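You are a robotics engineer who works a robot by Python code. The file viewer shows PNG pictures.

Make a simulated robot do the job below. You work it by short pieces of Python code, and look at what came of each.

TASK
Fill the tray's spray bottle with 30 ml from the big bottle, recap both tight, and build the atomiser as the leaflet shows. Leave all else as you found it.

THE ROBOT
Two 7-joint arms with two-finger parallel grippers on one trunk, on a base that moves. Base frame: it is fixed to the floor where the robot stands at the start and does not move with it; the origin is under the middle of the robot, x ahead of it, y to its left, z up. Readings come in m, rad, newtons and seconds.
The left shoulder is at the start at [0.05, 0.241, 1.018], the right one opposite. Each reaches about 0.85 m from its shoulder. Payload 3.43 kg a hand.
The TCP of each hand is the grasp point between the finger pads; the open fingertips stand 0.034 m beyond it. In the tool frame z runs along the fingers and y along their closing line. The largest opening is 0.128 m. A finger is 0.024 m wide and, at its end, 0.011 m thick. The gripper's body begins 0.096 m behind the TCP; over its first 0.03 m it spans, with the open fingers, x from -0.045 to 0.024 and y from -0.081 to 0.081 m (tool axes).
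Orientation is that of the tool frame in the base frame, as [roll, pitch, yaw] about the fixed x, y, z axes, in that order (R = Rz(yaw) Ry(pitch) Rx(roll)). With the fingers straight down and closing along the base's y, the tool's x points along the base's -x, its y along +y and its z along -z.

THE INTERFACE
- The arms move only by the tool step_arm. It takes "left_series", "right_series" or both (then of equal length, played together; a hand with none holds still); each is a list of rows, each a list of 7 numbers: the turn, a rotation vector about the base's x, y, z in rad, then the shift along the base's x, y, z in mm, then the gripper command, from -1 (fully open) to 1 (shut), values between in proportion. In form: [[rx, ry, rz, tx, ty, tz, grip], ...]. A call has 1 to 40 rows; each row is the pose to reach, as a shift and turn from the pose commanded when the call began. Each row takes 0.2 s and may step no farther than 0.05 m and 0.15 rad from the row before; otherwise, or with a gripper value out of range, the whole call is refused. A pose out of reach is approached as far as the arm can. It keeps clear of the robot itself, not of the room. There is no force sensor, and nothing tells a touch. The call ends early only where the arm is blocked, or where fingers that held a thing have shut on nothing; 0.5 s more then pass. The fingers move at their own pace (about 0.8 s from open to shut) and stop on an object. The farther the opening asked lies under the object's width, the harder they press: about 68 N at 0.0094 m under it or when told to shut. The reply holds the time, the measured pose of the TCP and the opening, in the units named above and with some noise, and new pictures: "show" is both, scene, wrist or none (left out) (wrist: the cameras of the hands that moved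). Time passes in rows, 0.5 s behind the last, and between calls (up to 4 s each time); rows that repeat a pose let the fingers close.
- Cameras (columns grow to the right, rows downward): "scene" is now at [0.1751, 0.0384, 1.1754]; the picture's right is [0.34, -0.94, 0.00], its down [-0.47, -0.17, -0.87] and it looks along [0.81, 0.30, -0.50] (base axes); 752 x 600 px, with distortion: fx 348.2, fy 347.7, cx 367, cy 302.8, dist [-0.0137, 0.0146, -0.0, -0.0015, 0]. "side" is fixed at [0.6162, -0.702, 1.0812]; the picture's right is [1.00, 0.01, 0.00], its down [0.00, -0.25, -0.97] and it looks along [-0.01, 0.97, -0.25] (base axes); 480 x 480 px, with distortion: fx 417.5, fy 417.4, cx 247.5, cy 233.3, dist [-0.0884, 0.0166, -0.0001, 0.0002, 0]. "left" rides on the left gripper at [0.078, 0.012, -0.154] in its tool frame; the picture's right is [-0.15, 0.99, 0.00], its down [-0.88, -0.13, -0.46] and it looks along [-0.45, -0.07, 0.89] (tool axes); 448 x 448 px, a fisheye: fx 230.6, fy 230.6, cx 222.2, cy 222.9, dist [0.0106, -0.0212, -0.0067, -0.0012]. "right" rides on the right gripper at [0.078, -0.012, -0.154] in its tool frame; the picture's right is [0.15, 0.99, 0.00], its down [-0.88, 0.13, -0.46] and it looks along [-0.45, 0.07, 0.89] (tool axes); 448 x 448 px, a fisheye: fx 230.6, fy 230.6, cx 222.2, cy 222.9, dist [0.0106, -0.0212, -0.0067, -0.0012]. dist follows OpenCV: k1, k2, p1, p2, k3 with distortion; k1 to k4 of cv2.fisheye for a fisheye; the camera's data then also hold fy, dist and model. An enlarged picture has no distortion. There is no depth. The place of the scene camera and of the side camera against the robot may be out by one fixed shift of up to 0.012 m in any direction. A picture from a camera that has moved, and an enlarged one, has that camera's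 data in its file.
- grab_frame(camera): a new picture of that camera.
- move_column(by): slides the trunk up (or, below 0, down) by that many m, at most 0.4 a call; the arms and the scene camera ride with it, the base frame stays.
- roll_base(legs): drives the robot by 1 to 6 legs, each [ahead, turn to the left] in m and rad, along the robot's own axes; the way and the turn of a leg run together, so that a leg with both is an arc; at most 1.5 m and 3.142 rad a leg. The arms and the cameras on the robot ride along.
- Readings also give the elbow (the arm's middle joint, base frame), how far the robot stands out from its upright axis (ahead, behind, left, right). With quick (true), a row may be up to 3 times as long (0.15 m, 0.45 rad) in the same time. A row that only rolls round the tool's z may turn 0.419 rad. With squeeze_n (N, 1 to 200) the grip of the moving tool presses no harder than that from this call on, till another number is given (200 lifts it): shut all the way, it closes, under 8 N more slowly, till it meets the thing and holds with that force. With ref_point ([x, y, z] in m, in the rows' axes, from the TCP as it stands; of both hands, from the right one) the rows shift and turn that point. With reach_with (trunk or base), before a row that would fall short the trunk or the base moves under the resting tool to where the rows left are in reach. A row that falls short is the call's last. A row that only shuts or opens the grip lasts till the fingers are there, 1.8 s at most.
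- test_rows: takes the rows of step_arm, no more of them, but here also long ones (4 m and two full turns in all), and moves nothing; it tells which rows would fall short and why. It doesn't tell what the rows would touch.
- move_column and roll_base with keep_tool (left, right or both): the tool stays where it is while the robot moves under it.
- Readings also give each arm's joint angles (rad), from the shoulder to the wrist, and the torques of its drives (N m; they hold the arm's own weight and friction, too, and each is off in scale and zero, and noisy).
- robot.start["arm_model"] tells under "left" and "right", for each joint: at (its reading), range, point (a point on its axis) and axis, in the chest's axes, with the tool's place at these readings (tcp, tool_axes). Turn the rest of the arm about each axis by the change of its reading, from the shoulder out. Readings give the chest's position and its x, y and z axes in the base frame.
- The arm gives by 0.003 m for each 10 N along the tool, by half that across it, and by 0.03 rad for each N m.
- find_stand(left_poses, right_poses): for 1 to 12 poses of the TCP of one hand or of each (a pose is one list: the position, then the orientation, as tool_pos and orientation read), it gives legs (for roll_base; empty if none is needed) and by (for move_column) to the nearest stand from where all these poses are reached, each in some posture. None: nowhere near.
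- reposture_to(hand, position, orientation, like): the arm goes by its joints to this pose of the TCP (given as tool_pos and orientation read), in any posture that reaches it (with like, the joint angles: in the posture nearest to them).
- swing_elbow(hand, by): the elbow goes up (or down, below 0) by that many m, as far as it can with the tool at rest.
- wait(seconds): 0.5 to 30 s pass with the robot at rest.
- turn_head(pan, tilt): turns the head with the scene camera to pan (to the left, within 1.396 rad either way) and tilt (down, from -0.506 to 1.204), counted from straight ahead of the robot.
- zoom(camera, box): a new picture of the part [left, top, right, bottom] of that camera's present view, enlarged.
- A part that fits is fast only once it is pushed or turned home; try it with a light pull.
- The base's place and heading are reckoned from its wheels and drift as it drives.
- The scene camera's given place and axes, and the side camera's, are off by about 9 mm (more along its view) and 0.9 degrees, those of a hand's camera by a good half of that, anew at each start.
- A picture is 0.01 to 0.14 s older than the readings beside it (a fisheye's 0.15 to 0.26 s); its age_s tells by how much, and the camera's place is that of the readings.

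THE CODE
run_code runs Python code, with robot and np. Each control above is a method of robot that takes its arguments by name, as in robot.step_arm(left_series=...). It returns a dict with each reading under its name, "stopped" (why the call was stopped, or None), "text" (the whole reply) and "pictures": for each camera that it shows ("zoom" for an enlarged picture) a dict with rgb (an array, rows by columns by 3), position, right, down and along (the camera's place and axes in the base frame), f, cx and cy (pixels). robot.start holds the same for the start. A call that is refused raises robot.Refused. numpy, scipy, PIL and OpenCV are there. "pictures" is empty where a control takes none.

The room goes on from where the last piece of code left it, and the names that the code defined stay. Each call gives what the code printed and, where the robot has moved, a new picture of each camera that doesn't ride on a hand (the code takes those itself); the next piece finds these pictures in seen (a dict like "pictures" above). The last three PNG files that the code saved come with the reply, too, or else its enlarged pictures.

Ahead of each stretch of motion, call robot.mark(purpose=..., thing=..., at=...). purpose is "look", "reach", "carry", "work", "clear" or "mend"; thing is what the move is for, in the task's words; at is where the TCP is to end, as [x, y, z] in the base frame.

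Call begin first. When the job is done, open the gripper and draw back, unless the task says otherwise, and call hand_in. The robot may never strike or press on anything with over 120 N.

Request:
begin()

```text
The code runs in /workdir/runs/start0.
time: 0.0
left_tool_pos: [0.3653, 0.3185, 0.9654]
left_orientation: [-3.141, 0.0, -3.141]
left_finger_gap: 0.1278
left_joint angles: [-0.304, 2.164, 0.632, 1.958, 2.189, -1.58, 0.668]
left_joint torques: [7.29, 6.7, 5.43, -3.41, -0.03, 0.02, 0.04]
left_elbow: [0.1198, 0.4934, 1.1855]
right_tool_pos: [0.3044, -0.0201, 1.0222]
right_orientation: [3.141, 0.0, 3.141]
right_finger_gap: 0.1279
right_joint angles: [1.936, 0.225, -1.134, 1.785, -1.075, 1.963, -1.401]
right_joint torques: [14.52, 1.73, 3.97, -1.74, -0.09, -0.02, -0.12]
right_elbow: [0.3358, -0.2927, 1.1358]
trunk travel left (down, up): [-0.189, 0.212]
robot x, y, heading: [0.0041, -0.0006, -0.003]
stands out: [0.414, 0.28, 0.566, 0.353]
chest position: [0.0006, 0.0002, 1.0174]
chest axes: [[1.0, 0.0, 0.0], [0.0, 1.0, 0.0], [0.0, 0.0, 1.0]]
head pan, tilt: [0.351, 0.525]
at 0 s; pictures: scene, side
```

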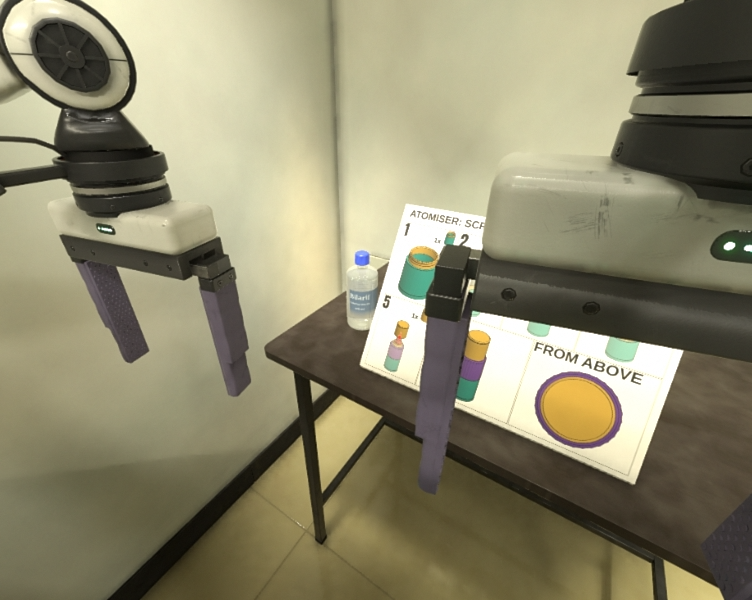

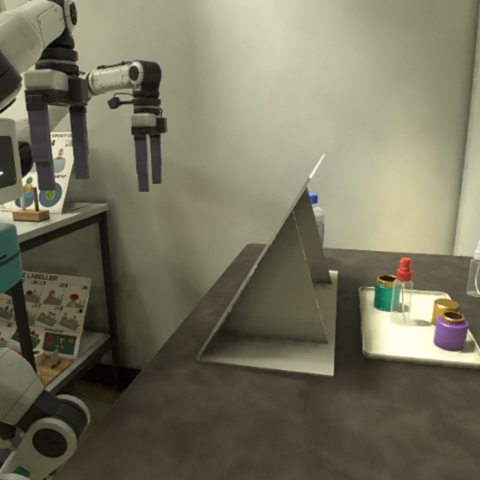

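```python
from PIL import Image
import json
print(robot.start.keys())
print(robot.start['arm_model'])
def sv(p,n): Image.fromarray(p['rgb']).save(n+'.png')
def zm(cam,box,n):
    r=robot.zoom(camera=cam,box=box); p=r['pictures']['zoom']; sv(p,n); return p
z1=zm('side',[340,220,480,380],'z1')
for c in ['left','right']:
    r=robot.grab_frame(camera=c); p=r['pictures'][c]; sv(p,c); print({k:v for k,v in p.items() if k!='rgb'})
print({k:v for k,v in z1.items() if k!='rgb'}, z1['rgb'].shape)
```

```text
dict_keys(['stopped', 'text', 'time', 'left_tool_pos', 'left_orientation', 'left_finger_gap', 'left_joint angles', 'left_joint torques', 'left_elbow', 'right_tool_pos', 'right_orientation', 'right_finger_gap', 'right_joint angles', 'right_joint torques', 'right_elbow', 'trunk travel left (down, up)', 'robot x, y, heading', 'stands out', 'chest position', 'chest axes', 'head pan, tilt', 'pictures', 'arm_model'])
{'left': {'at': [-0.30369, 2.16386, 0.63198, 1.95739, 2.18829, -1.57882, 0.66811], 'range': [[-1.15192, 2.96706], [-0.40143, 2.56563], [-2.56563, 2.56563], [0.03491, 2.51327], [-2.86234, 2.86234], [-2.00713, 2.00713], [-3.00197, 3.00197]], 'point': [[0.05, 0.1767, 0.0], [0.05, 0.2411, 0.0], [0.0655, 0.3183, 0.0496], [0.1201, 0.4916, 0.1699], [0.2056, 0.4451, 0.1823], [0.3659, 0.3189, 0.184], [0.3659, 0.3189, 0.129]], 'axis': [[0.0, -1.0, 0.0], [0.9543, 0.0, -0.299], [-0.1671, -0.8292, -0.5334], [0.3637, 0.451, -0.8151], [-0.7857, 0.6185, -0.0084], [-0.6185, -0.7858, -0.0004], [-0.0005, -0.0001, 1.0]], 'slides': [False, False, False, False, False, False, False], 'tcp': [0.366, 0.3189, -0.052], 'tool_axes': [[-1.0, -0.0013, -0.0005], [-0.0013, 1.0, 0.0001], [0.0005, 0.0001, -1.0]]}, 'right': {'at': [1.93557, 0.22567, -1.13499, 1.78495, -1.07565, 1.9628, -1.40132], 'range':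 [[-1.15192, 2.96706], [-0.40143, 2.56563], [-2.56563, 2.56563], [0.03491, 2.51327], [-2.86234, 2.86234], [-2.00713, 2.00713], [-3.00197, 3.00197]], 'point': [[0.05, -0.1768, 0.0], [0.05, -0.2412, 0.0], [0.1347, -0.262, 0.0323], [0.333, -0.2928, 0.1171], [0.3361, -0.206, 0.1626], [0.3043, -0.0202, 0.2406], [0.3043, -0.0202, 0.1856]], 'axis': [[0.0, -1.0, 0.0], [0.3568, 0.0, -0.9342], [0.9105, -0.2237, 0.3477], [-0.4116, -0.4114, 0.8132], [-0.1555, 0.9109, 0.3821], [-0.9857, -0.1684, 0.0002], [-0.0002, 0.0001, -1.0]], 'slides': [False, False, False, False, False, False, False], 'tcp': [0.3043, -0.0201, 0.0046], 'tool_axes': [[-1.0, 0.0002, 0.0002], [0.0002, 1.0, 0.0001], [-0.0002, 0.0001, -1.0]]}}
{'position': array([0.2869, 0.3295, 1.1203]), 'right': array([1.440e-01, 9.896e-01, 1.000e-04]), 'down': array([ 0.8802, -0.1282,  0.457 ]), 'along': array([ 0.4522, -0.0658, -0.8895]), 'f': 230.6, 'cx': 222.2, 'cy': 222.9, 'fy': 230.6, 'dist': array([ 0.0106, -0.0212, -0.0067, -0.0012]), 'model': 'fisheye', 'age_s': 0.162}
{'position': array([ 0.2265, -0.0296,  1.1756]), 'right': array([-0.1464,  0.9893,  0.    ]), 'down': array([0.8804, 0.1303, 0.4562]), 'along': array([ 0.4512,  0.0668, -0.8899]), 'f': 230.6, 'cx': 222.2, 'cy': 222.9, 'fy': 230.6, 'dist': array([ 0.0106, -0.0212, -0.0067, -0.0012]), 'model': 'fisheye', 'age_s': 0.238}
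{'position': array([ 0.6162, -0.702 ,  1.0812]), 'right': array([0.9999, 0.0135, 0.    ]), 'down': array([ 0.0033, -0.2452, -0.9695]), 'along': array([-0.0131,  0.9694, -0.2452]), 'f': 1206.3, 'cx': -243.3, 'cy': 39.3, 'age_s': 0.131} (480, 480, 3)
at 0 s; pictures: z1.png, left.png, right.png
```

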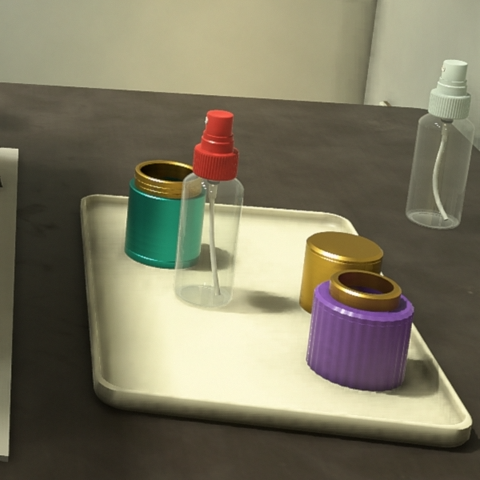

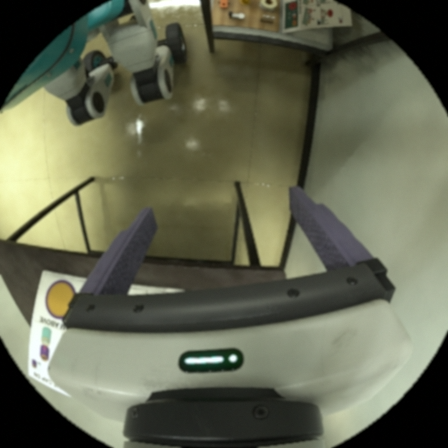

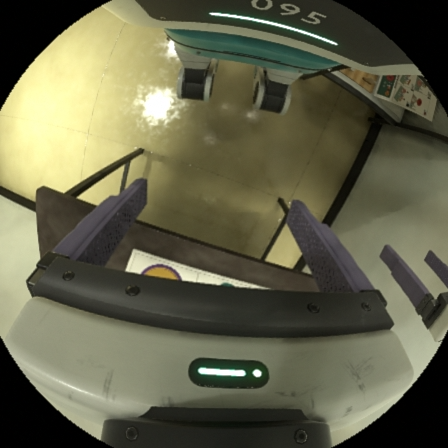

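```python
import cv2
from scipy.spatial.transform import Rotation as Rot
np.set_printoptions(precision=4,suppress=True)
def ray(p,u,v):
    f=p['f']; fy=p.get('fy',f); K=np.array([[f,0,p['cx']],[0,fy,p['cy']],[0,0,1.]])
    pt=np.array([[[u,v]]],float)
    if p.get('model')=='fisheye':
        x,y=cv2.fisheye.undistortPoints(pt,K,np.array(p['dist'],float))[0,0]
    elif p.get('dist') is not None:
        x,y=cv2.undistortPoints(pt,K,np.array(p['dist'],float))[0,0]
    else: x,y=(u-p['cx'])/f,(v-p['cy'])/fy
    d=x*np.array(p['right'])+y*np.array(p['down'])+np.array(p['along'])
    return np.array(p['position'],float),d/np.linalg.norm(d)
def proj(p,X):
    X=np.atleast_2d(np.array(X,float))-np.array(p['position'])
    C=np.stack([X@np.array(p['right']),X@np.array(p['down']),X@np.array(p['along'])],1)
    f=p['f']; fy=p.get('fy',f); K=np.array([[f,0,p['cx']],[0,fy,p['cy']],[0,0,1.]])
    if p.get('model')=='fisheye':
        return cv2.fisheye.projectPoints(C[None],np.zeros(3),np.zeros(3),K,np.array(p['dist'],float))[0][0]
    D=np.array(p['dist'],float) if p.get('dist') is not None else np.zeros(5)
    return cv2.projectPoints(C,np.zeros(3),np.zeros(3),K,D)[0][:,0]
def onz(p,u,v,z):
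    o,d=ray(p,u,v); return o+d*(z-o[2])/d[2]
def tri(*obs):
    A=np.zeros((3,3));b=np.zeros(3); rs=[ray(*o) for o in obs]
    for o,d in rs:
        M=np.eye(3)-np.outer(d,d);A+=M;b+=M@o
    X=np.linalg.solve(A,b)
    return X,[float(np.linalg.norm(np.cross(X-o,d))) for o,d in rs]
S0=robot.start['pictures']['scene']; D0=robot.start['pictures']['side']
print({k:v for k,v in S0.items() if k!='rgb'})
print('cap',tri((S0,362,252),(D0,313,195)))
print('leaf bottom right',tri((S0,635,484),(D0,198,358)))
print('leaf top left',tri((S0,406,204),(D0,324,154)))
print('table corner',tri((S0,265,347),(D0,247,244)))
z2=zm('scene',[340,190,520,370],'z2')
z3=zm('scene',[330,230,410,340],'z3')
z4=zm('side',[0,100,240,400],'z4')
```

```text
{'position': array([0.1751, 0.0384, 1.1754]), 'right': array([ 0.3429, -0.9394,  0.    ]), 'down': array([-0.4706, -0.1718, -0.8655]), 'along': array([ 0.813 ,  0.2968, -0.501 ]), 'f': 348.2, 'cx': 367.0, 'cy': 302.8, 'fy': 347.7, 'dist': array([-0.0137,  0.0146, -0.    , -0.0015,  0.    ]), 'model': 'radial', 'age_s': 0.048}
cap (array([0.7551, 0.2602, 0.929 ]), [0.0012467146710948697, 0.0012467146710950746])
leaf bottom right (array([ 0.5365, -0.1837,  0.7667]), [0.003921545565423312, 0.0039215455654231755])
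leaf top left (array([0.7634, 0.1817, 1.0264]), [0.002951427697336073, 0.002951427697336052])
table corner (array([0.601 , 0.3977, 0.7744]), [0.0017784879147624208, 0.0017784879147625704])
at 0 s; pictures: z2.png, z3.png, z4.png
```

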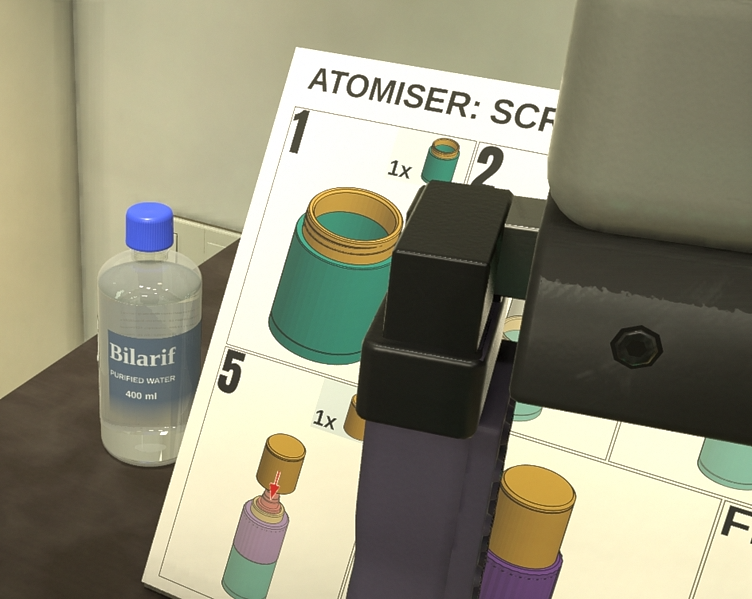

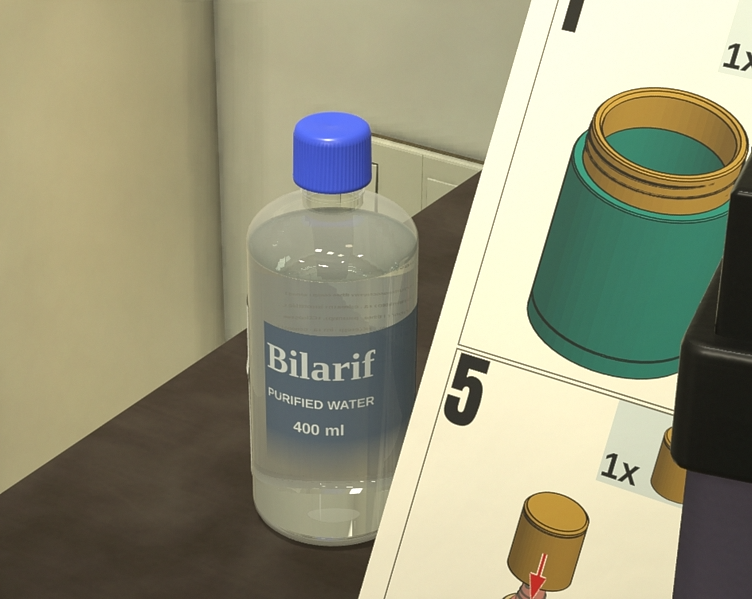

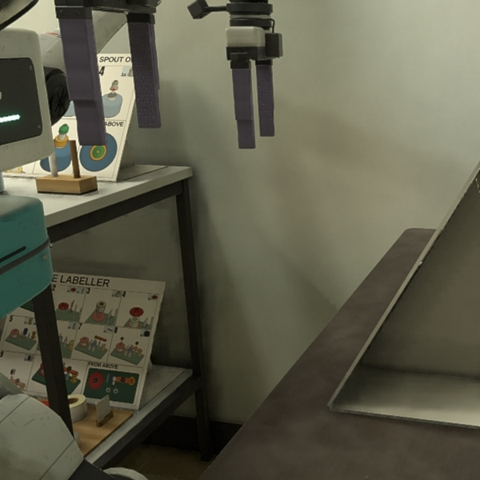

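```python
ST=dict(robot.start)
def upd(r):
    for k,v in r.items():
        if k not in('pictures',): ST[k]=v
    return r
def Rof(h): return Rot.from_euler('xyz',ST[h+'_orientation'])
def Pof(h): return np.array(ST[h+'_tool_pos'])
def ease(n): 
    t=np.arange(1,n+1)/n; return t*t*(3-2*t)
robot.mark(purpose='look',thing='leaflet',at=[0.33,-0.32,1.02])
rows=[[0,0,0,25*s,-300*s,0,-1] for s in ease(10)]
print(robot.test_rows(right_series=rows)['text'])
r=upd(robot.step_arm(right_series=rows)); 
r=upd(robot.turn_head(pan=-0.1,tilt=0.5)); print(r['text'])
S1=r['pictures']['scene']
```

```text
every row is in reach
time: 3.8
left_tool_pos: [0.3653, 0.3185, 0.9654]
left_orientation: [-3.141, 0.0, -3.141]
left_finger_gap: 0.1278
left_joint angles: [-0.304, 2.162, 0.632, 1.96, 2.187, -1.578, 0.668]
left_joint torques: [7.36, 6.98, 5.44, -3.4, -0.03, 0.01, 0.05]
left_elbow: [0.1186, 0.4932, 1.19]
right_tool_pos: [0.329, -0.3219, 1.022]
right_orientation: [3.141, 0.0, 3.141]
right_finger_gap: 0.1279
right_joint angles: [2.403, 1.164, -1.719, 1.946, -1.009, 2.011, -2.255]
right_joint torques: [9.54, -7.22, 3.77, -1.65, -0.1, -0.01, -0.09]
right_elbow: [0.1488, -0.5195, 1.123]
trunk travel left (down, up): [-0.189, 0.212]
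robot x, y, heading: [0.0041, -0.0006, -0.003]
stands out: [0.414, 0.28, 0.566, 0.583]
chest position: [0.0004, -0.0, 1.0182]
chest axes: [[1.0, 0.0, 0.0], [0.0, 1.0, 0.0], [0.0, 0.0, 1.0]]
head pan, tilt: [-0.099, 0.501]
at 4 s; pictures: scene, side
```

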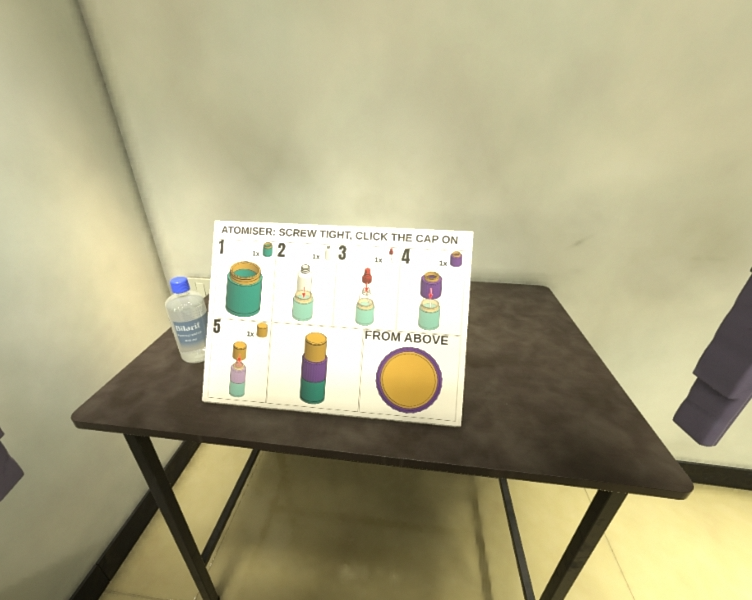

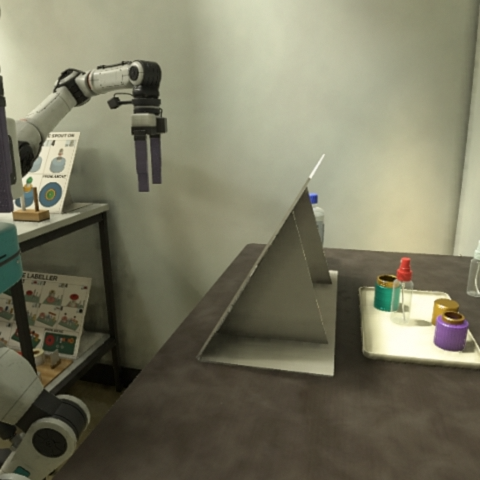

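```python
z2=zm('scene',[200,210,480,430],'z2')
z3=zm('scene',[270,235,400,335],'z3')
z4=zm('scene',[370,235,480,335],'z4')
for n,uv in dict(nl=(70,417),nr=(695,488),fr=(548,286),leafBL=(202,400),leafBR=(462,426),big=(195,355)).items(): print(n,onz(S1,*uv,0.772))
print('floor',[onz(S1,*uv,0) for uv in [(752,490),(695,484),(80,600),(200,447)]])
for n,uv in dict(t1=(82,196),t2=(95,400),t3=(470,440),t4=(345,213),green=(163,255),spray=(205,295),gold=(340,305),purple=(356,372),other=(433,220)).items(): print(n,onz(z1,*uv,0.775))
print(onz(D0,333,375,.772),onz(D0,338,270,.772),onz(D0,198,358,.772))
```

```text
nl [0.6066 0.3998 0.772 ]
nr [ 0.4081 -0.4408  0.772 ]
fr [ 0.9679 -0.5778  0.772 ]
leafBL [0.6232 0.2122 0.772 ]
leafBR [ 0.5297 -0.1872  0.772 ]
big [0.7477 0.2629 0.772 ]
floor [array([ 0.8154, -1.4465,  0.    ]), array([ 0.8504, -1.2702,  0.    ]), array([0.7129, 0.7247, 0.    ]), array([1.1904, 0.5618, 0.    ])]
t1 [0.8282 0.0745 0.775 ]
t2 [ 0.7697 -0.1871  0.775 ]
t3 [ 0.9289 -0.2184  0.775 ]
t4 [0.9942 0.0465 0.775 ]
green [ 0.8534 -0.0216  0.775 ]
spray [ 0.8602 -0.0753  0.775 ]
gold [ 0.9307 -0.0866  0.775 ]
purple [ 0.9057 -0.1593  0.775 ]
other [1.046  0.0354 0.775 ]
[ 0.7207 -0.2279  0.772 ] [0.8077 0.1864 0.772 ] [ 0.5404 -0.1879  0.772 ]
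at 4 s; pictures: z2.png, z3.png, z4.png
```

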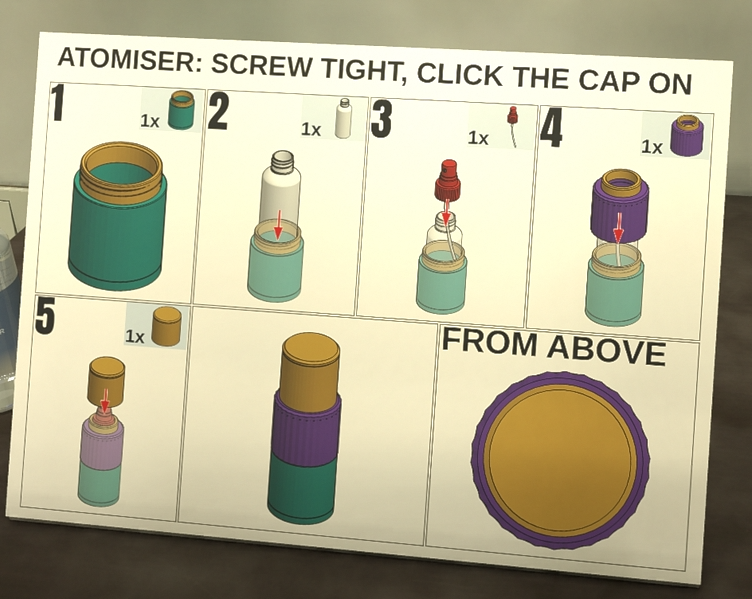

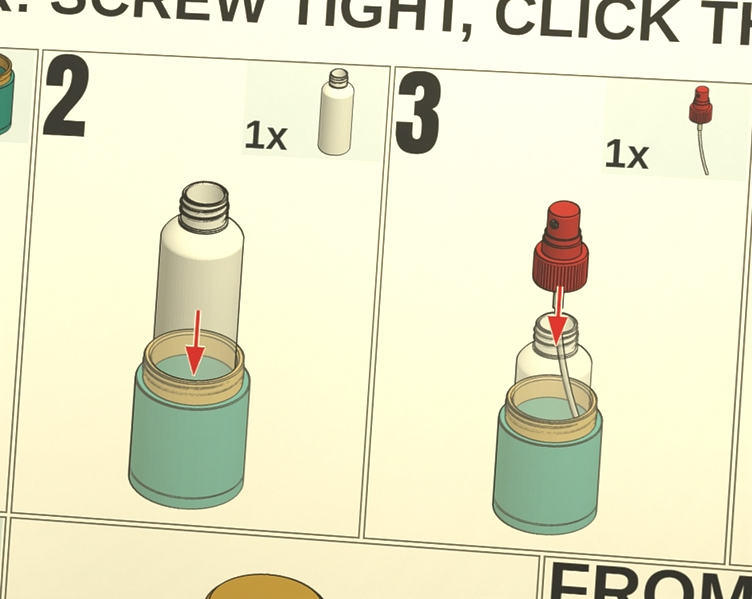

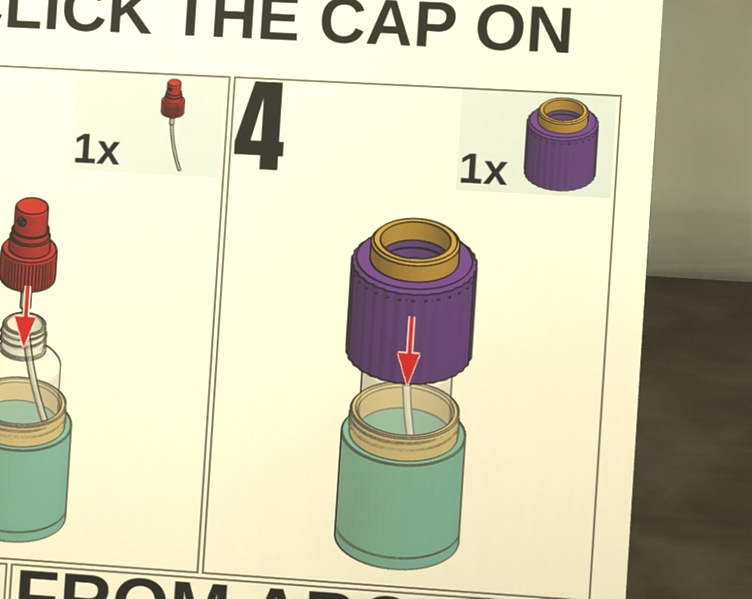

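```python
L0=robot.grab_frame(camera='left')['pictures']['left']; R0=robot.grab_frame(camera='right')['pictures']['right']
sv(R0,'right')
zl=zm('left',[0,0,240,200],'zl')
zr=zm('right',[180,0,448,220],'zr')
print(onz(S0,320,542,0),onz(S0,386,422,0))
for uv in [(85,120),(152,100),(178,60),(100,80)]: print(onz(L0,*uv,0.05))
print(onz(L0,240,183,0),onz(L0,93,178,0))
```

```text
[0.6484 0.3646 0.    ] [1.162  0.3127 0.    ]
[ 0.1545 -0.3499  0.05  ]
[0.1622 0.0246 0.05  ]
[-0.0015  0.1733  0.05  ]
[-0.0218 -0.2219  0.05  ]
[0.6444 0.3687 0.    ] [ 0.4747 -0.4248  0.    ]
at 4 s; pictures: right.png, zl.png, zr.png
```

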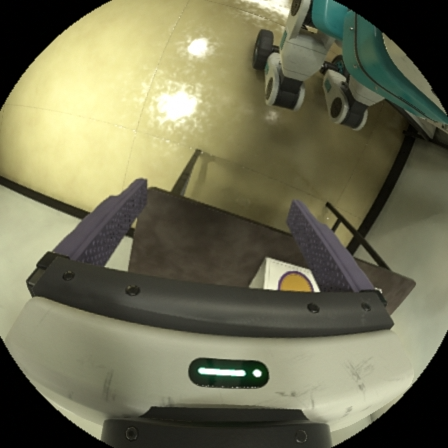

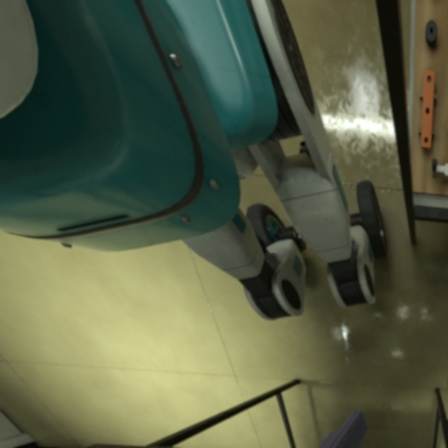

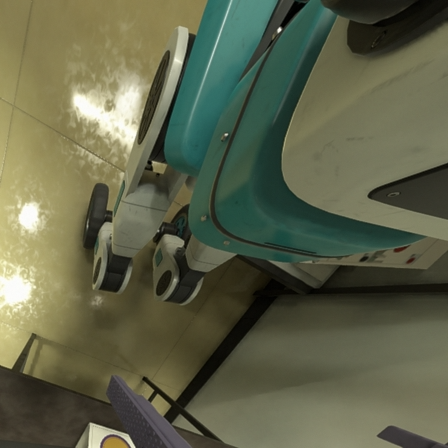

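```python
print('r knee',tri((L0,80,123),(R0,287,107)))
print('l knee',tri((L0,150,102),(R0,352,128)))
print('l knee side',tri((L0,150,102),(D0,91,432)))
print('r wheel',onz(R0,259,68,0.1),'l wheel',onz(L0,180,64,0.1))
for y in (-0.1,0,0.1):
    o,d=ray(D0,20,250); print('chest',o+d*(y-o[1])/d[1])
za=zm('side',[365,250,445,330],'za')
zb=zm('side',[410,285,480,360],'zb')
zc=zm('scene',[140,265,240,370],'zc')
for p in (za,zb,zc): print(p['f'],p['cx'],p['cy'])
```

```text
r knee (array([ 0.1981, -0.1331,  0.4274]), [0.006449793750274262, 0.006449793750274345])
l knee (array([0.2028, 0.1225, 0.419 ]), [0.006981999639389873, 0.00698199963938988])
l knee side (array([0.217 , 0.1152, 0.3809]), [0.011841243261945853, 0.011841243261945923])
r wheel [ 0.0086 -0.2025  0.1   ] l wheel [0.033  0.1863 0.1   ]
chest [ 0.254  -0.1     0.9009]
chest [0.1938 0.     0.8709]
chest [0.1336 0.1    0.841 ]
2385.8 -676.3 -91.4
2541.2 -994.8 -319.5
1980.9 1383.0 215.5
at 4 s; pictures: za.png, zb.png, zc.png
```

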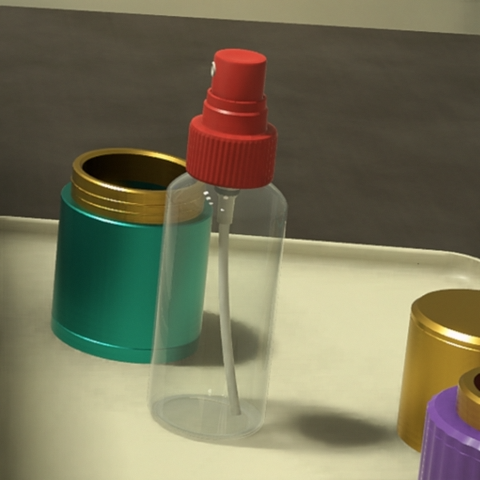

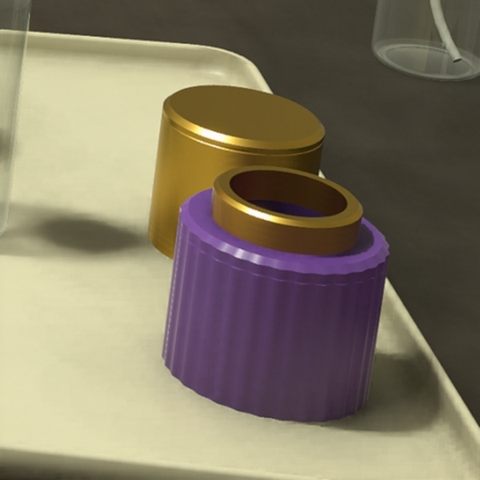

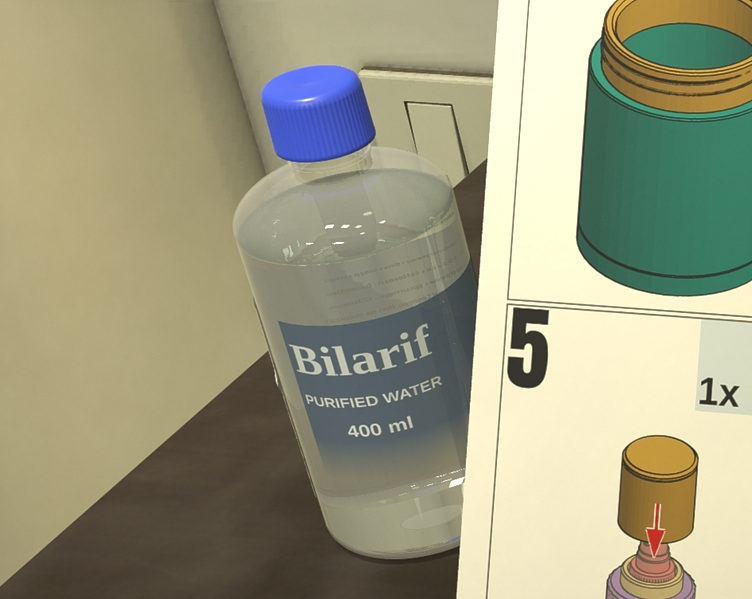

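```python
def rect(p,xy,z0,z1,hw,s=4,grid=True):
    o=np.array(p['position']); d=np.array([xy[0]-o[0],xy[1]-o[1],0]); d/=np.linalg.norm(d); e=np.array([d[1],-d[0],0])
    a=np.arange(-hw*1000*s,hw*1000*s)/s/1000; z=z1-np.arange(0,(z1-z0)*1000*s)/s/1000
    A,Z=np.meshgrid(a,z); X=np.array([xy[0],xy[1],0])+A[...,None]*e+Z[...,None]*np.array([0,0,1.])
    uv=proj(p,X.reshape(-1,3)).reshape(*A.shape,2).astype(np.float32)
    im=cv2.remap(p['rgb'],uv[...,0],uv[...,1],cv2.INTER_CUBIC).copy()
    if grid:
        for zz in range(int(np.ceil(z0*100)),int(z1*100)+1):
            v=int(round((z1-zz/100)*1000*s)); cv2.line(im,(0,v),(12,v),(255,255,0),1); cv2.putText(im,str(zz*10),(13,v+4),0,0.35,(255,255,0),1)
            cv2.line(im,(im.shape[1]//2-3,v),(im.shape[1]//2+3,v),(0,255,255),1)
        for aa in range(-int(hw*100),int(hw*100)+1):
            u=int(round((aa/100+hw)*1000*s)); cv2.line(im,(u,0),(u,10),(255,255,0),1);cv2.line(im,(u,im.shape[0]-10),(u,im.shape[0]),(255,255,0),1)
        im[::4,im.shape[1]//2]=(0,255,255)
    return im
def circ(c,r,ax=(0,0,1),n=72):
    ax=np.array(ax,float);ax/=np.linalg.norm(ax); a=np.cross(ax,[1,0,0.] if abs(ax[0])<0.9 else [0,1,0.]);a/=np.linalg.norm(a);b=np.cross(ax,a)
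    t=np.linspace(0,2*np.pi,n,endpoint=False); return np.array(c)+r*(np.cos(t)[:,None]*a+np.sin(t)[:,None]*b)
def dots(im,p,X,col=(0,255,255),k=1,rad=1):
    for u,v in proj(p,X):
        if abs(u)<5000 and abs(v)<5000: cv2.circle(im,(int(round((u+.5)*k-.5)),int(round((v+.5)*k-.5))),rad,col,-1)
def hcat(ims):
    H=max(i.shape[0] for i in ims); return np.hstack([np.pad(i,((0,H-i.shape[0]),(0,4),(0,0))) for i in ims])
def si(im,n): Image.fromarray(im).save(n+'.png')
g=onz(za,127,333,0.775); s_=onz(za,207,417,0.775); pu=onz(zb,266,378,0.775)
print(g,s_,pu)
big=tri((zc,311,85),(D0,313,196.5)); print(big)
si(hcat([rect(za,g,0.76,0.91,0.04,5),rect(za,s_,0.76,0.91,0.04,5),rect(zb,pu,0.76,0.91,0.04,5)]),'a')
si(hcat([rect(zc,big[0],0.75,0.95,0.05,4)]),'b')
```

```text
[ 0.8538 -0.0199  0.775 ] [ 0.8587 -0.077   0.775 ] [ 0.906  -0.1578  0.775 ]
(array([0.755 , 0.257 , 0.9269]), [0.00031358048877208394, 0.00031358048877206686])
at 4 s; pictures: a.png, b.png
```

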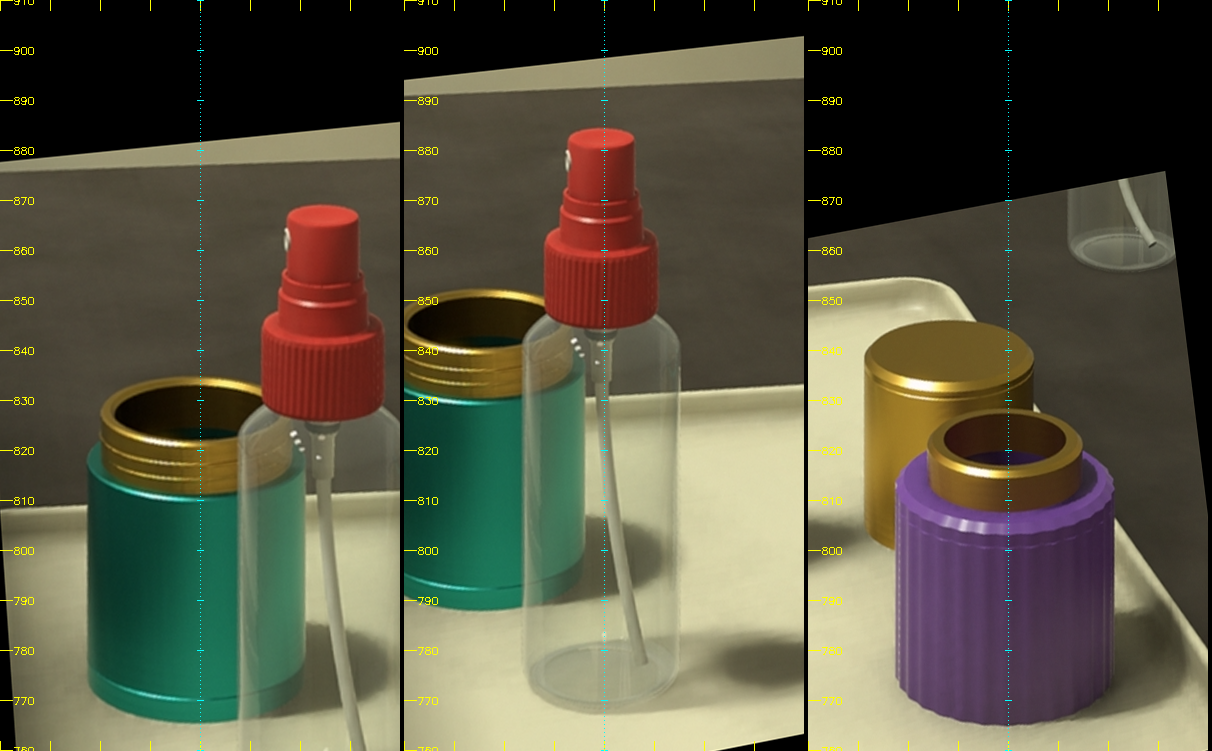

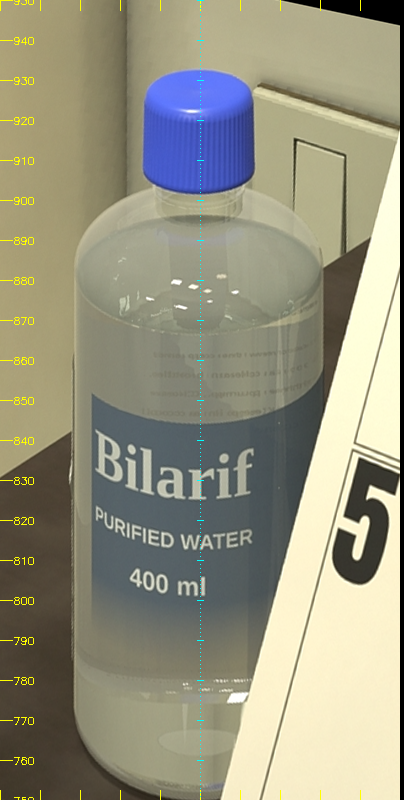

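```python
from scipy.optimize import least_squares
AM=robot.start['arm_model']
def fk(h,q):
    m=AM[h]; R=np.eye(3); t=np.zeros(3); pts=[]
    for i in range(7):
        p=np.array(m['point'][i]); a=np.array(m['axis'][i]); a=a/np.linalg.norm(a)
        pts.append(R@p+t)
        Ri=cv2.Rodrigues(a*(q[i]-m['at'][i]))[0]; ti=p-Ri@p
        t=R@ti+t; R=R@Ri
    return R@np.array(m['tcp'])+t, R@np.array(m['tool_axes']).T, np.array(pts)
p,R,pts=fk('right',ST['right_joint angles']); print(p+ST['chest position'],ST['right_tool_pos'],R,pts[3]+ST['chest position'])
print(np.linalg.norm(pts[3]-pts[1]),np.linalg.norm(pts[5]-pts[3]))
def ik(h,P,R,q0,w=0.002):
    rg=np.array(AM[h]['range']); q0=np.clip(q0,rg[:,0]+1e-3,rg[:,1]-1e-3)
    def f(q):
        p,r,_=fk(h,q); return np.r_[p-P,0.2*cv2.Rodrigues(r@R.T)[0][:,0],w*(q-q0)]
    s=least_squares(f,q0,bounds=(rg[:,0],rg[:,1]),max_nfev=60); return s.x,np.linalg.norm(s.fun[:6])
def tool(yaw,pitch,roll=0):
    # fingers point along heading yaw (deg), pitch deg below the horizontal; roll 0 = camera on top (ahead when pointing down)
    y,p=np.radians([yaw,pitch]); z=np.array([np.cos(y)*np.cos(p),np.sin(y)*np.cos(p),-np.sin(p)]); x=np.array([np.cos(y)*np.sin(p),np.sin(y)*np.sin(p),np.cos(p)])
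    return np.stack([x,np.cross(z,x),z],1)@Rot.from_euler('z',roll,degrees=True).as_matrix()
def pose(P,R): return [float(v) for v in np.r_[P,Rot.from_matrix(R).as_euler('xyz')]]
T0=np.array([0.408,-0.441]); TH=np.radians(-13.3); EW=np.array([np.cos(TH),np.sin(TH)]); EU=np.array([-EW[1],EW[0]])
def tb(w,u,z=0): return np.r_[T0+w*EW+u*EU,z]
def wu(P): return np.array([(np.array(P[:2])-T0)@EW,(np.array(P[:2])-T0)@EU])
print(robot.find_stand(right_poses=[pose([0.906,-0.158,0.815],tool(0,90)),pose([0.93,-0.087,0.815],tool(0,90))])['text'])
print(robot.find_stand(left_poses=[pose([0.755,0.257,0.84],tool(-13,10))])['text'])
print(proj(R0,[D0['position'],[0.616,-0.702,0]]))
zr=zm('right',[0,100,200,330],'zr')
```

```text
[ 0.3294 -0.3221  1.0216] [0.329, -0.3219, 1.022] [[-1.      0.001  -0.0008]
 [ 0.001   1.     -0.0006]
 [ 0.0008 -0.0006 -1.    ]] [ 0.1475 -0.518   1.1203]
0.3105880760194225 0.30064418891912364
legs: [[0.0, 0.244], [0.3092, 0.0], [0.0, 0.279]]
by: 0.0
legs: []
by: -0.1
[[  1.4356 343.8502]
 [144.7287 174.3131]]
at 4 s; pictures: scene, side, zr.png
```

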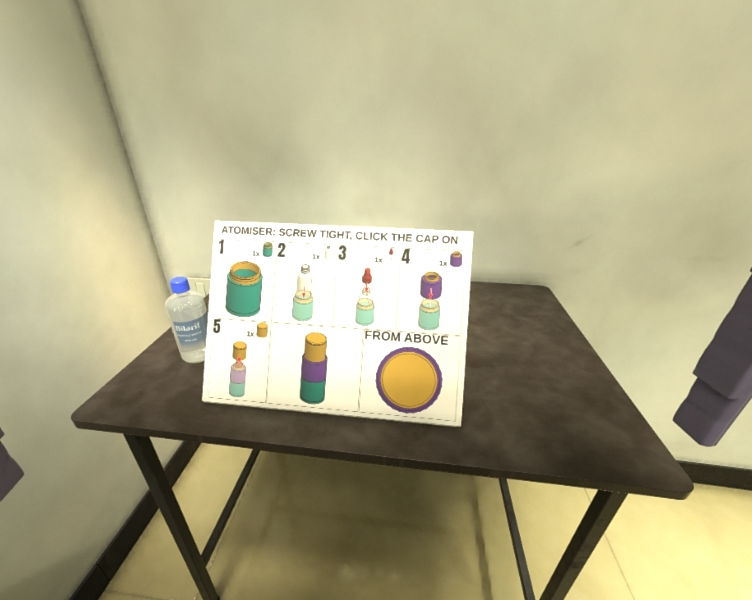

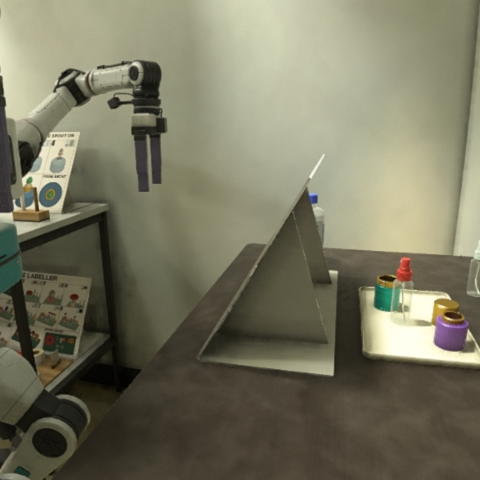

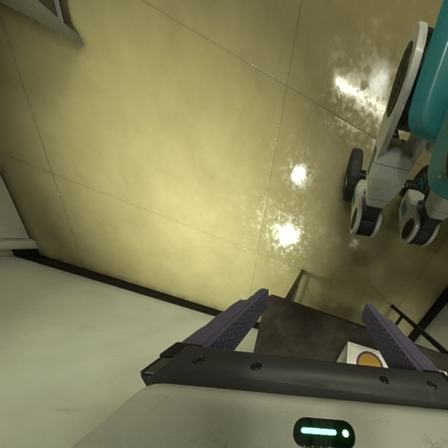

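```python
ZT=0.766
print('shelf leg',onz(L0,212,52,0), 'wall',wu(onz(S1,752,490,0)),wu(onz(L0,300,180,0)))
def stand(w,u,hd,z=1.018): return tb(w,u,z),Rot.from_euler('z',TH+np.radians(hd)).as_matrix()
def tt(hd,pitch,roll=0): return tool(hd+np.degrees(TH),pitch,roll)
rng=np.random.default_rng(0)
def swiv(h,pts):
    s,e,w=pts[1],pts[3],pts[5]; a=(w-s)/np.linalg.norm(w-s); o=np.cross([0,0,1],a); o/=np.linalg.norm(o); up=np.cross(a,o)
    if h=='right': o=-o
    return np.arctan2((e-s)@up,(e-s)@o)
def iks(h,P,R,sw,q0=None):
    rg=np.array(AM[h]['range']); out=[]
    def f(q):
        p,r,pts=fk(h,q); return np.r_[p-P,0.2*cv2.Rodrigues(r@R.T)[0][:,0],0.1*(swiv(h,pts)-np.radians(sw))]
    for k in range(8):
        s=least_squares(f,rg[:,0]+(rg[:,1]-rg[:,0])*rng.uniform(.15,.85,7),bounds=(rg[:,0],rg[:,1]),max_nfev=30)
        if np.linalg.norm(s.fun)<1e-3 and not any(np.abs(s.x-o).max()<.1 for o in out): out.append(s.x)
    return out
def rep(n,h,st,P,R,sws=(-60,-20,20)):
    c,Rc=st
    for sw in sws:
        for q in iks(h,Rc.T@(P-c),Rc.T@R,sw):
            e=Rc@fk(h,q)[2][3]+c; print(n,sw,np.round(q,2),'elbow wu z',np.round(wu(e),2),round(e[2],2))
E=stand(0.04,-0.31,90); S_=(np.array([0,0,1.018]),np.eye(3))
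rep('big0','left',S_,np.array([.755,.257,.845]),tool(-18,10))
rep('B','left',E,tb(.11,.195,ZT+.08),tt(0,10))
rep('S','left',E,tb(.085,.085,ZT+.06),tt(0,0))
ax=tb(np.cos(.4),np.sin(.4))-tb(0,0)
rep('pour','left',E,tb(.06,.16,ZT+.075),Rot.from_rotvec(ax*1.25).as_matrix()@tt(0,10))
rep('Rtop','right',E,tb(.11,.195,ZT+.17),tt(90,90))
rep('Rpump','right',E,tb(.085,.085,ZT+.21),tt(90,90))
rep('Rgreen','right',E,tb(.337,.495,ZT+.04),tt(95,35))
rep('RS','right',E,tb(.1,.085,ZT+.09),tt(150,35))
```

```text
shelf leg [-0.0247  0.3275  0.    ] wall [ 0.6278 -0.8849] [-0.008   1.1547]
big0 -60 [ 0.68  0.42 -0.29  1.3  -2.28  0.52 -0.32] elbow wu z [-0.34  0.74] 0.81
big0 -20 [ 0.98  0.75 -1.03  1.3   0.52 -0.21 -2.52] elbow wu z [-0.35  0.82] 0.89
big0 -20 [ 0.98  0.75 -1.03  1.3  -2.62  0.21  0.63] elbow wu z [-0.35  0.82] 0.89
big0 20 [ 1.56  0.78 -1.99  1.3   2.36  0.31  2.52] elbow wu z [-0.32  0.83] 1.01
big0 20 [ 1.56  0.78 -1.99  1.3  -0.78 -0.31 -0.62] elbow wu z [-0.32  0.83] 1.01
B -60 [ 0.68  0.23 -0.55  1.47 -1.42  1.15 -1.06] elbow wu z [-0.26 -0.05] 0.79
B -20 [ 1.06  0.52 -1.23  1.47  2.41 -0.73  1.81] elbow wu z [-0.34 -0.01] 0.89
B -20 [ 1.06  0.52 -1.23  1.47 -0.73  0.73 -1.34] elbow wu z [-0.34 -0.01] 0.89
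B 20 [ 1.58  0.5  -2.02  1.47  0.37  0.64 -2.07] elbow wu z [-0.33  0.02] 1.01
B 20 [ 1.58  0.5  -2.02  1.47 -2.77 -0.64  1.07] elbow wu z [-0.33  0.02] 1.01
S -60 [ 0.29  0.37 -0.49  1.86 -1.31  1.02 -1.17] elbow wu z [-0.3  -0.16] 0.74
S -60 [ 0.29  0.37 -0.49  1.86  1.83 -1.02  1.97] elbow wu z [-0.3  -0.16] 0.74
S -20 [ 0.76  0.74 -1.19  1.86 -0.54  0.56 -1.64] elbow wu z [-0.4  -0.09] 0.85
S -20 [ 0.76  0.74 -1.19  1.86  2.6  -0.56  1.5 ] elbow wu z [-0.4  -0.09] 0.85
S 20 [ 1.49  0.69 -2.12  1.86  0.76  0.63 -2.68] elbow wu z [-0.39 -0.01] 0.99
S 20 [ 1.49  0.69 -2.12  1.86 -2.38 -0.63  0.47] elbow wu z [-0.39 -0.01] 0.99
pour -60 [ 0.47  0.35 -0.5   2.08  0.99 -1.15  1.57] elbow wu z [-0.3  -0.11] 0.76
pour -60 [ 0.47  0.35 -0.5   2.08 -2.15  1.15 -1.57] elbow wu z [-0.3  -0.11] 0.76
pour -20 [ 0.98  0.76 -1.16  2.08 -2.06  0.62 -1.17] elbow wu z [-0.4  -0.06] 0.89
pour -20 [ 0.98  0.76 -1.16  2.08  1.08 -0.62  1.97] elbow wu z [-0.4  -0.06] 0.89
pour 20 [ 1.79  0.73 -2.1   2.08  0.1  -0.18 -2.93] elbow wu z [-0.39 -0.02] 1.06
Rtop 20 [ 2.04  0.28 -1.8   1.3   2.03 -1.61 -2.17] elbow wu z [0.35 0.01] 1.15
Rtop 20 [ 2.04  0.28 -1.8   1.3  -1.11  1.61  0.98] elbow wu z [0.35 0.01] 1.15
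Rpump 20 [ 2.16  0.35 -1.67  1.66  2.13 -1.63 -1.84] elbow wu z [ 0.37 -0.01] 1.18
Rgreen -60 [ 1.05  0.32 -0.42  0.85 -2.61  0.85  0.  ] elbow wu z [0.37 0.01] 0.89
Rgreen -20 [ 1.27  0.51 -1.15  0.85 -2.2   0.66  0.31] elbow wu z [0.42 0.01] 0.94
Rgreen 20 [ 1.59  0.52 -1.95  0.85 -1.76  0.39  0.54] elbow wu z [0.42 0.02] 1.02
RS -60 [ 0.37  0.46 -0.28  2.43 -2.11  1.52 -0.07] elbow wu z [ 0.41 -0.14] 0.76
RS -20 [ 0.84  1.01 -0.89  2.43 -2.    0.93  0.25] elbow wu z [ 0.54 -0.12] 0.91
RS 20 [ 2.11  1.   -2.27  2.43 -2.29  0.35  0.86] elbow wu z [ 0.53 -0.1 ] 1.1
RS 20 [-1.04  2.14  0.87  2.43 -2.29  0.35  0.86] elbow wu z [ 0.53 -0.1 ] 1.1
at 4 s; pictures: none, as the robot has not moved
```

```python
from scipy.spatial.transform import Slerp
CMD={h:[Pof(h),Rof(h).as_matrix()] for h in('left','right')}; GR={'left':-1.,'right':-1.}
def G(gap): return float(np.clip(1-2*gap/0.128,-1,1))
def sync(h): CMD[h]=[Pof(h),Rof(h).as_matrix()]
def path(h,wps,sm=2):
    # wps: (P,R,grip,v[,w]) ; v in m per row, w in rad per row
    P,R=CMD[h]; g=GR[h]; K=10; Ps=[P];Qs=[Rot.from_matrix(R).as_quat()];Gs=[g]
    for wp in wps:
        P1=P if wp[0] is None else np.array(wp[0],float); R1=R if wp[1] is None else wp[1]; g1=g if wp[2] is None else wp[2]
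        v=wp[3] if len(wp)>3 else .04; w=wp[4] if len(wp)>4 else .12
        rv=Rot.from_matrix(R1@R.T).as_rotvec(); n=max(K//2,int(np.ceil(K*max(np.linalg.norm(P1-P)/v,np.linalg.norm(rv)/w))))
        for s in np.arange(1,n+1)/n:
            q=(Rot.from_rotvec(rv*s)*Rot.from_matrix(R)).as_quat(); q=q if q@Qs[-1]>0 else -q
            Ps.append(P+(P1-P)*s);Qs.append(q);Gs.append(g+(g1-g)*s)
        P,R,g=P1,R1,g1
    A=np.c_[Ps,Qs,Gs]; m=max(1,int(sm*K))
    A=np.r_[np.repeat(A[:1],m-1,0),A,np.repeat(A[-1:],m-1,0)]
    A=np.stack([np.convolve(A[:,i],np.ones(m)/m,'valid') for i in range(8)],1)
    n=int(np.ceil((len(A)-1)/K)); t=np.arange(1,n+1)/n*(len(A)-1)
    A=np.stack([np.interp(t,np.arange(len(A)),A[:,i]) for i in range(8)],1)
    return [(a[:3],Rot.from_quat(a[3:7]).as_matrix(),float(np.clip(a[7],-1,1))) for a in A]
def torows(h,seq):
    P,R=CMD[h]; return [[float(x) for x in np.r_[Rot.from_matrix(r@R.T).as_rotvec(),(p-P)*1000,g]] for p,r,g in seq]
def brief(h):
    e=np.array(ST[h+'_elbow']); P=Pof(h)
    print(h,'P',P,'wu',wu(P),'err mm',np.round((P-CMD[h][0])*1e3,1),'rot err',np.round(Rot.from_matrix(Rof(h).as_matrix()@CMD[h][1].T).as_rotvec(),3),'gap',ST[h+'_finger_gap'])
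    print('   q',ST[h+'_joint angles'],'tq',ST[h+'_joint torques'],'elbow',np.round(wu(e),3),e[2],'chest z',ST['chest position'][2],'t',ST['time'])
def run(left=None,right=None,test=False,quiet=False,**kw):
    sq={h:list(s) for h,s in(('left',left),('right',right)) if s}; n=max(len(s) for s in sq.values())
    for s in sq.values(): s+= [s[-1]]*(n-len(s))
    if test: print(n,robot.test_rows(**{h+'_series':torows(h,s[:40]) for h,s in sq.items()})['text']); return
    for i in range(0,n,40):
        r=upd(robot.step_arm(**{h+'_series':torows(h,s[i:i+40]) for h,s in sq.items()},**kw))
        for h,s in sq.items(): e=s[i:i+40][-1]; CMD[h]=[e[0].copy(),e[1].copy()]; GR[h]=e[2]
        if r['stopped']: print('STOPPED',r['text']); break
    if not quiet:
        for h in sq: brief(h)
    return r
def chest(): return np.array(ST['chest position']),np.array(ST['chest axes']).T
def simj(h,q1):
    q0=np.array(ST[h+'_joint angles']); c,Rc=chest()
    for s in np.linspace(0,1,9):
        p,R,pts=fk(h,q0+(q1-q0)*s); print(round(s,2),Rc@p+c,'elbow',Rc@pts[3]+c,'wrist',Rc@pts[5]+c)
BIG0=np.array([.755,.257,ZT]); Rb0=tt(-15,10)
Ppre=BIG0+[0,0,.08]-0.22*Rb0[:,2]+[0,0,0.02]
c,Rc=chest()
qs=iks('left',Ppre-c,Rb0,-45); print(Ppre,qs)
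qL=[q for q in qs if q[5]>0][0]; simj('left',qL)
PR=np.array([0.42,-0.15,0.93]); RR=tool(30,30)
qs=iks('right',PR-c,RR,-55); print(qs)
qR=[q for q in qs if q[5]>0][0]; simj('right',qR)
```

```text
[0.5642 0.3597 0.9042] [array([ 0.0879,  0.8386,  0.2552,  1.883 ,  1.511 , -0.7708,  2.6   ]), array([ 0.0878,  0.8386,  0.2551,  1.8832, -1.6309,  0.7708, -0.5412])]
0.0 [0.3661 0.3188 0.9655] elbow [0.1204 0.4919 1.1876] wrist [0.366  0.3189 1.2015]
0.12 [0.477  0.386  0.9861] elbow [0.1013 0.5189 1.1477] wrist [0.3588 0.3693 1.1897]
0.25 [0.5495 0.4494 1.0458] elbow [0.0855 0.5381 1.1025] wrist [0.3511 0.4134 1.1685]
0.38 [0.5758 0.4879 1.1129] elbow [0.0739 0.5489 1.0537] wrist [0.3445 0.4493 1.1392]
0.5 [0.5698 0.4902 1.156 ] elbow [0.0669 0.551  1.0031] wrist [0.3401 0.4756 1.1037]
0.62 [0.5546 0.46   1.155 ] elbow [0.0649 0.5444 0.9523] wrist [0.3391 0.4912 1.064 ]
0.75 [0.5479 0.4147 1.1048] elbow [0.068  0.5292 0.9032] wrist [0.3419 0.4955 1.0226]
0.88 [0.5539 0.376  1.0148] elbow [0.0757 0.5059 0.8576] wrist [0.3489 0.4883 0.9822]
1.0 [0.5642 0.3597 0.9042] elbow [0.0875 0.4751 0.8172] wrist [0.3596 0.4699 0.9452]
[]
Traceback (most recent call last):
  File "code10", line 52, in <module>
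    qR=[q for q in qs if q[5]>0][0]; simj('right',qR)
       ~~~~~~~~~~~~~~~~~~~~~~~~~^^^
IndexError: list index out of range
at 4 s; pictures: none, as the robot has not moved
```

```python
PR=np.array([0.43,-0.10,0.90]); RR=tool(55,35)
qs=iks('right',PR-c,RR,-50); print(qs)
qR=[q for q in qs if q[5]>0][0]; simj('right',qR)
```

```text
[array([ 0.558 ,  0.6603, -0.267 ,  2.3591, -1.9506,  1.4435,  0.0552])]
0.0 [ 0.3294 -0.3221  1.0216] elbow [ 0.1475 -0.518   1.1203] wrist [ 0.3295 -0.322   1.2576]
0.12 [ 0.3571 -0.2911  0.9953] elbow [ 0.1805 -0.5085  1.1083] wrist [ 0.3423 -0.2867  1.2308]
0.25 [ 0.3791 -0.2539  0.968 ] elbow [ 0.2113 -0.4982  1.0853] wrist [ 0.3491 -0.2578  1.202 ]
0.38 [ 0.394  -0.2126  0.9426] elbow [ 0.2367 -0.4874  1.0523] wrist [ 0.3508 -0.2369  1.1733]
0.5 [ 0.4026 -0.1708  0.9224] elbow [ 0.2536 -0.476   1.0108] wrist [ 0.3487 -0.2248  1.1457]
0.62 [ 0.4074 -0.1334  0.9094] elbow [ 0.2594 -0.4643  0.9632] wrist [ 0.3443 -0.2216  1.1191]
0.75 [ 0.4118 -0.1059  0.9037] elbow [ 0.2525 -0.4522  0.9128] wrist [ 0.3383 -0.2269  1.0925]
0.88 [ 0.4191 -0.0935  0.9022] elbow [ 0.232  -0.4398  0.8632] wrist [ 0.3304 -0.2397  1.0648]
1.0 [ 0.43 -0.1   0.9 ] elbow [ 0.1981 -0.4271  0.818 ] wrist [ 0.3191 -0.2583  1.0354]
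at 4 s; pictures: none, as the robot has not moved
```

```python
def mark(p,t,at): robot.mark(purpose=p,thing=t,at=[float(x) for x in at])
def repost(h,P,R,q):
    r=upd(robot.reposture_to(hand=h,position=pose(P,R)[:3],orientation=pose(P,R)[3:],like=[float(x) for x in q])); CMD[h]=[np.array(P),R]; print(r['stopped']); brief(h); return r
def gf(c): return robot.grab_frame(camera=c)['pictures'][c]
mark('reach','big bottle',Ppre)
repost('left',Ppre,Rb0,qL)
L1=gf('left'); im=cv2.resize(L1['rgb'],None,fx=2,fy=2,interpolation=cv2.INTER_CUBIC)
dots(im,L1,circ(BIG0,.031),k=2); dots(im,L1,circ(BIG0+[0,0,.16],.0138),k=2); si(im,'a')
zl=zm('left',[110,110,330,330],'zl')
```

```text
None
left P [0.5646 0.3595 0.9054] wu [-0.0318  0.8151] err mm [ 0.4 -0.2  1.2] rot err [ 0.003  0.001 -0.004] gap 0.1278
   q [-0.021, 1.232, 0.047, 1.878, -1.251, 0.37, -0.646] tq [6.61, 10.43, 7.53, 2.11, 0.3, -0.75, 0.0] elbow [-0.556  0.87 ] 0.9173 chest z 1.0169 t 9.3
at 9 s; pictures: scene, side, a.png, zl.png
```

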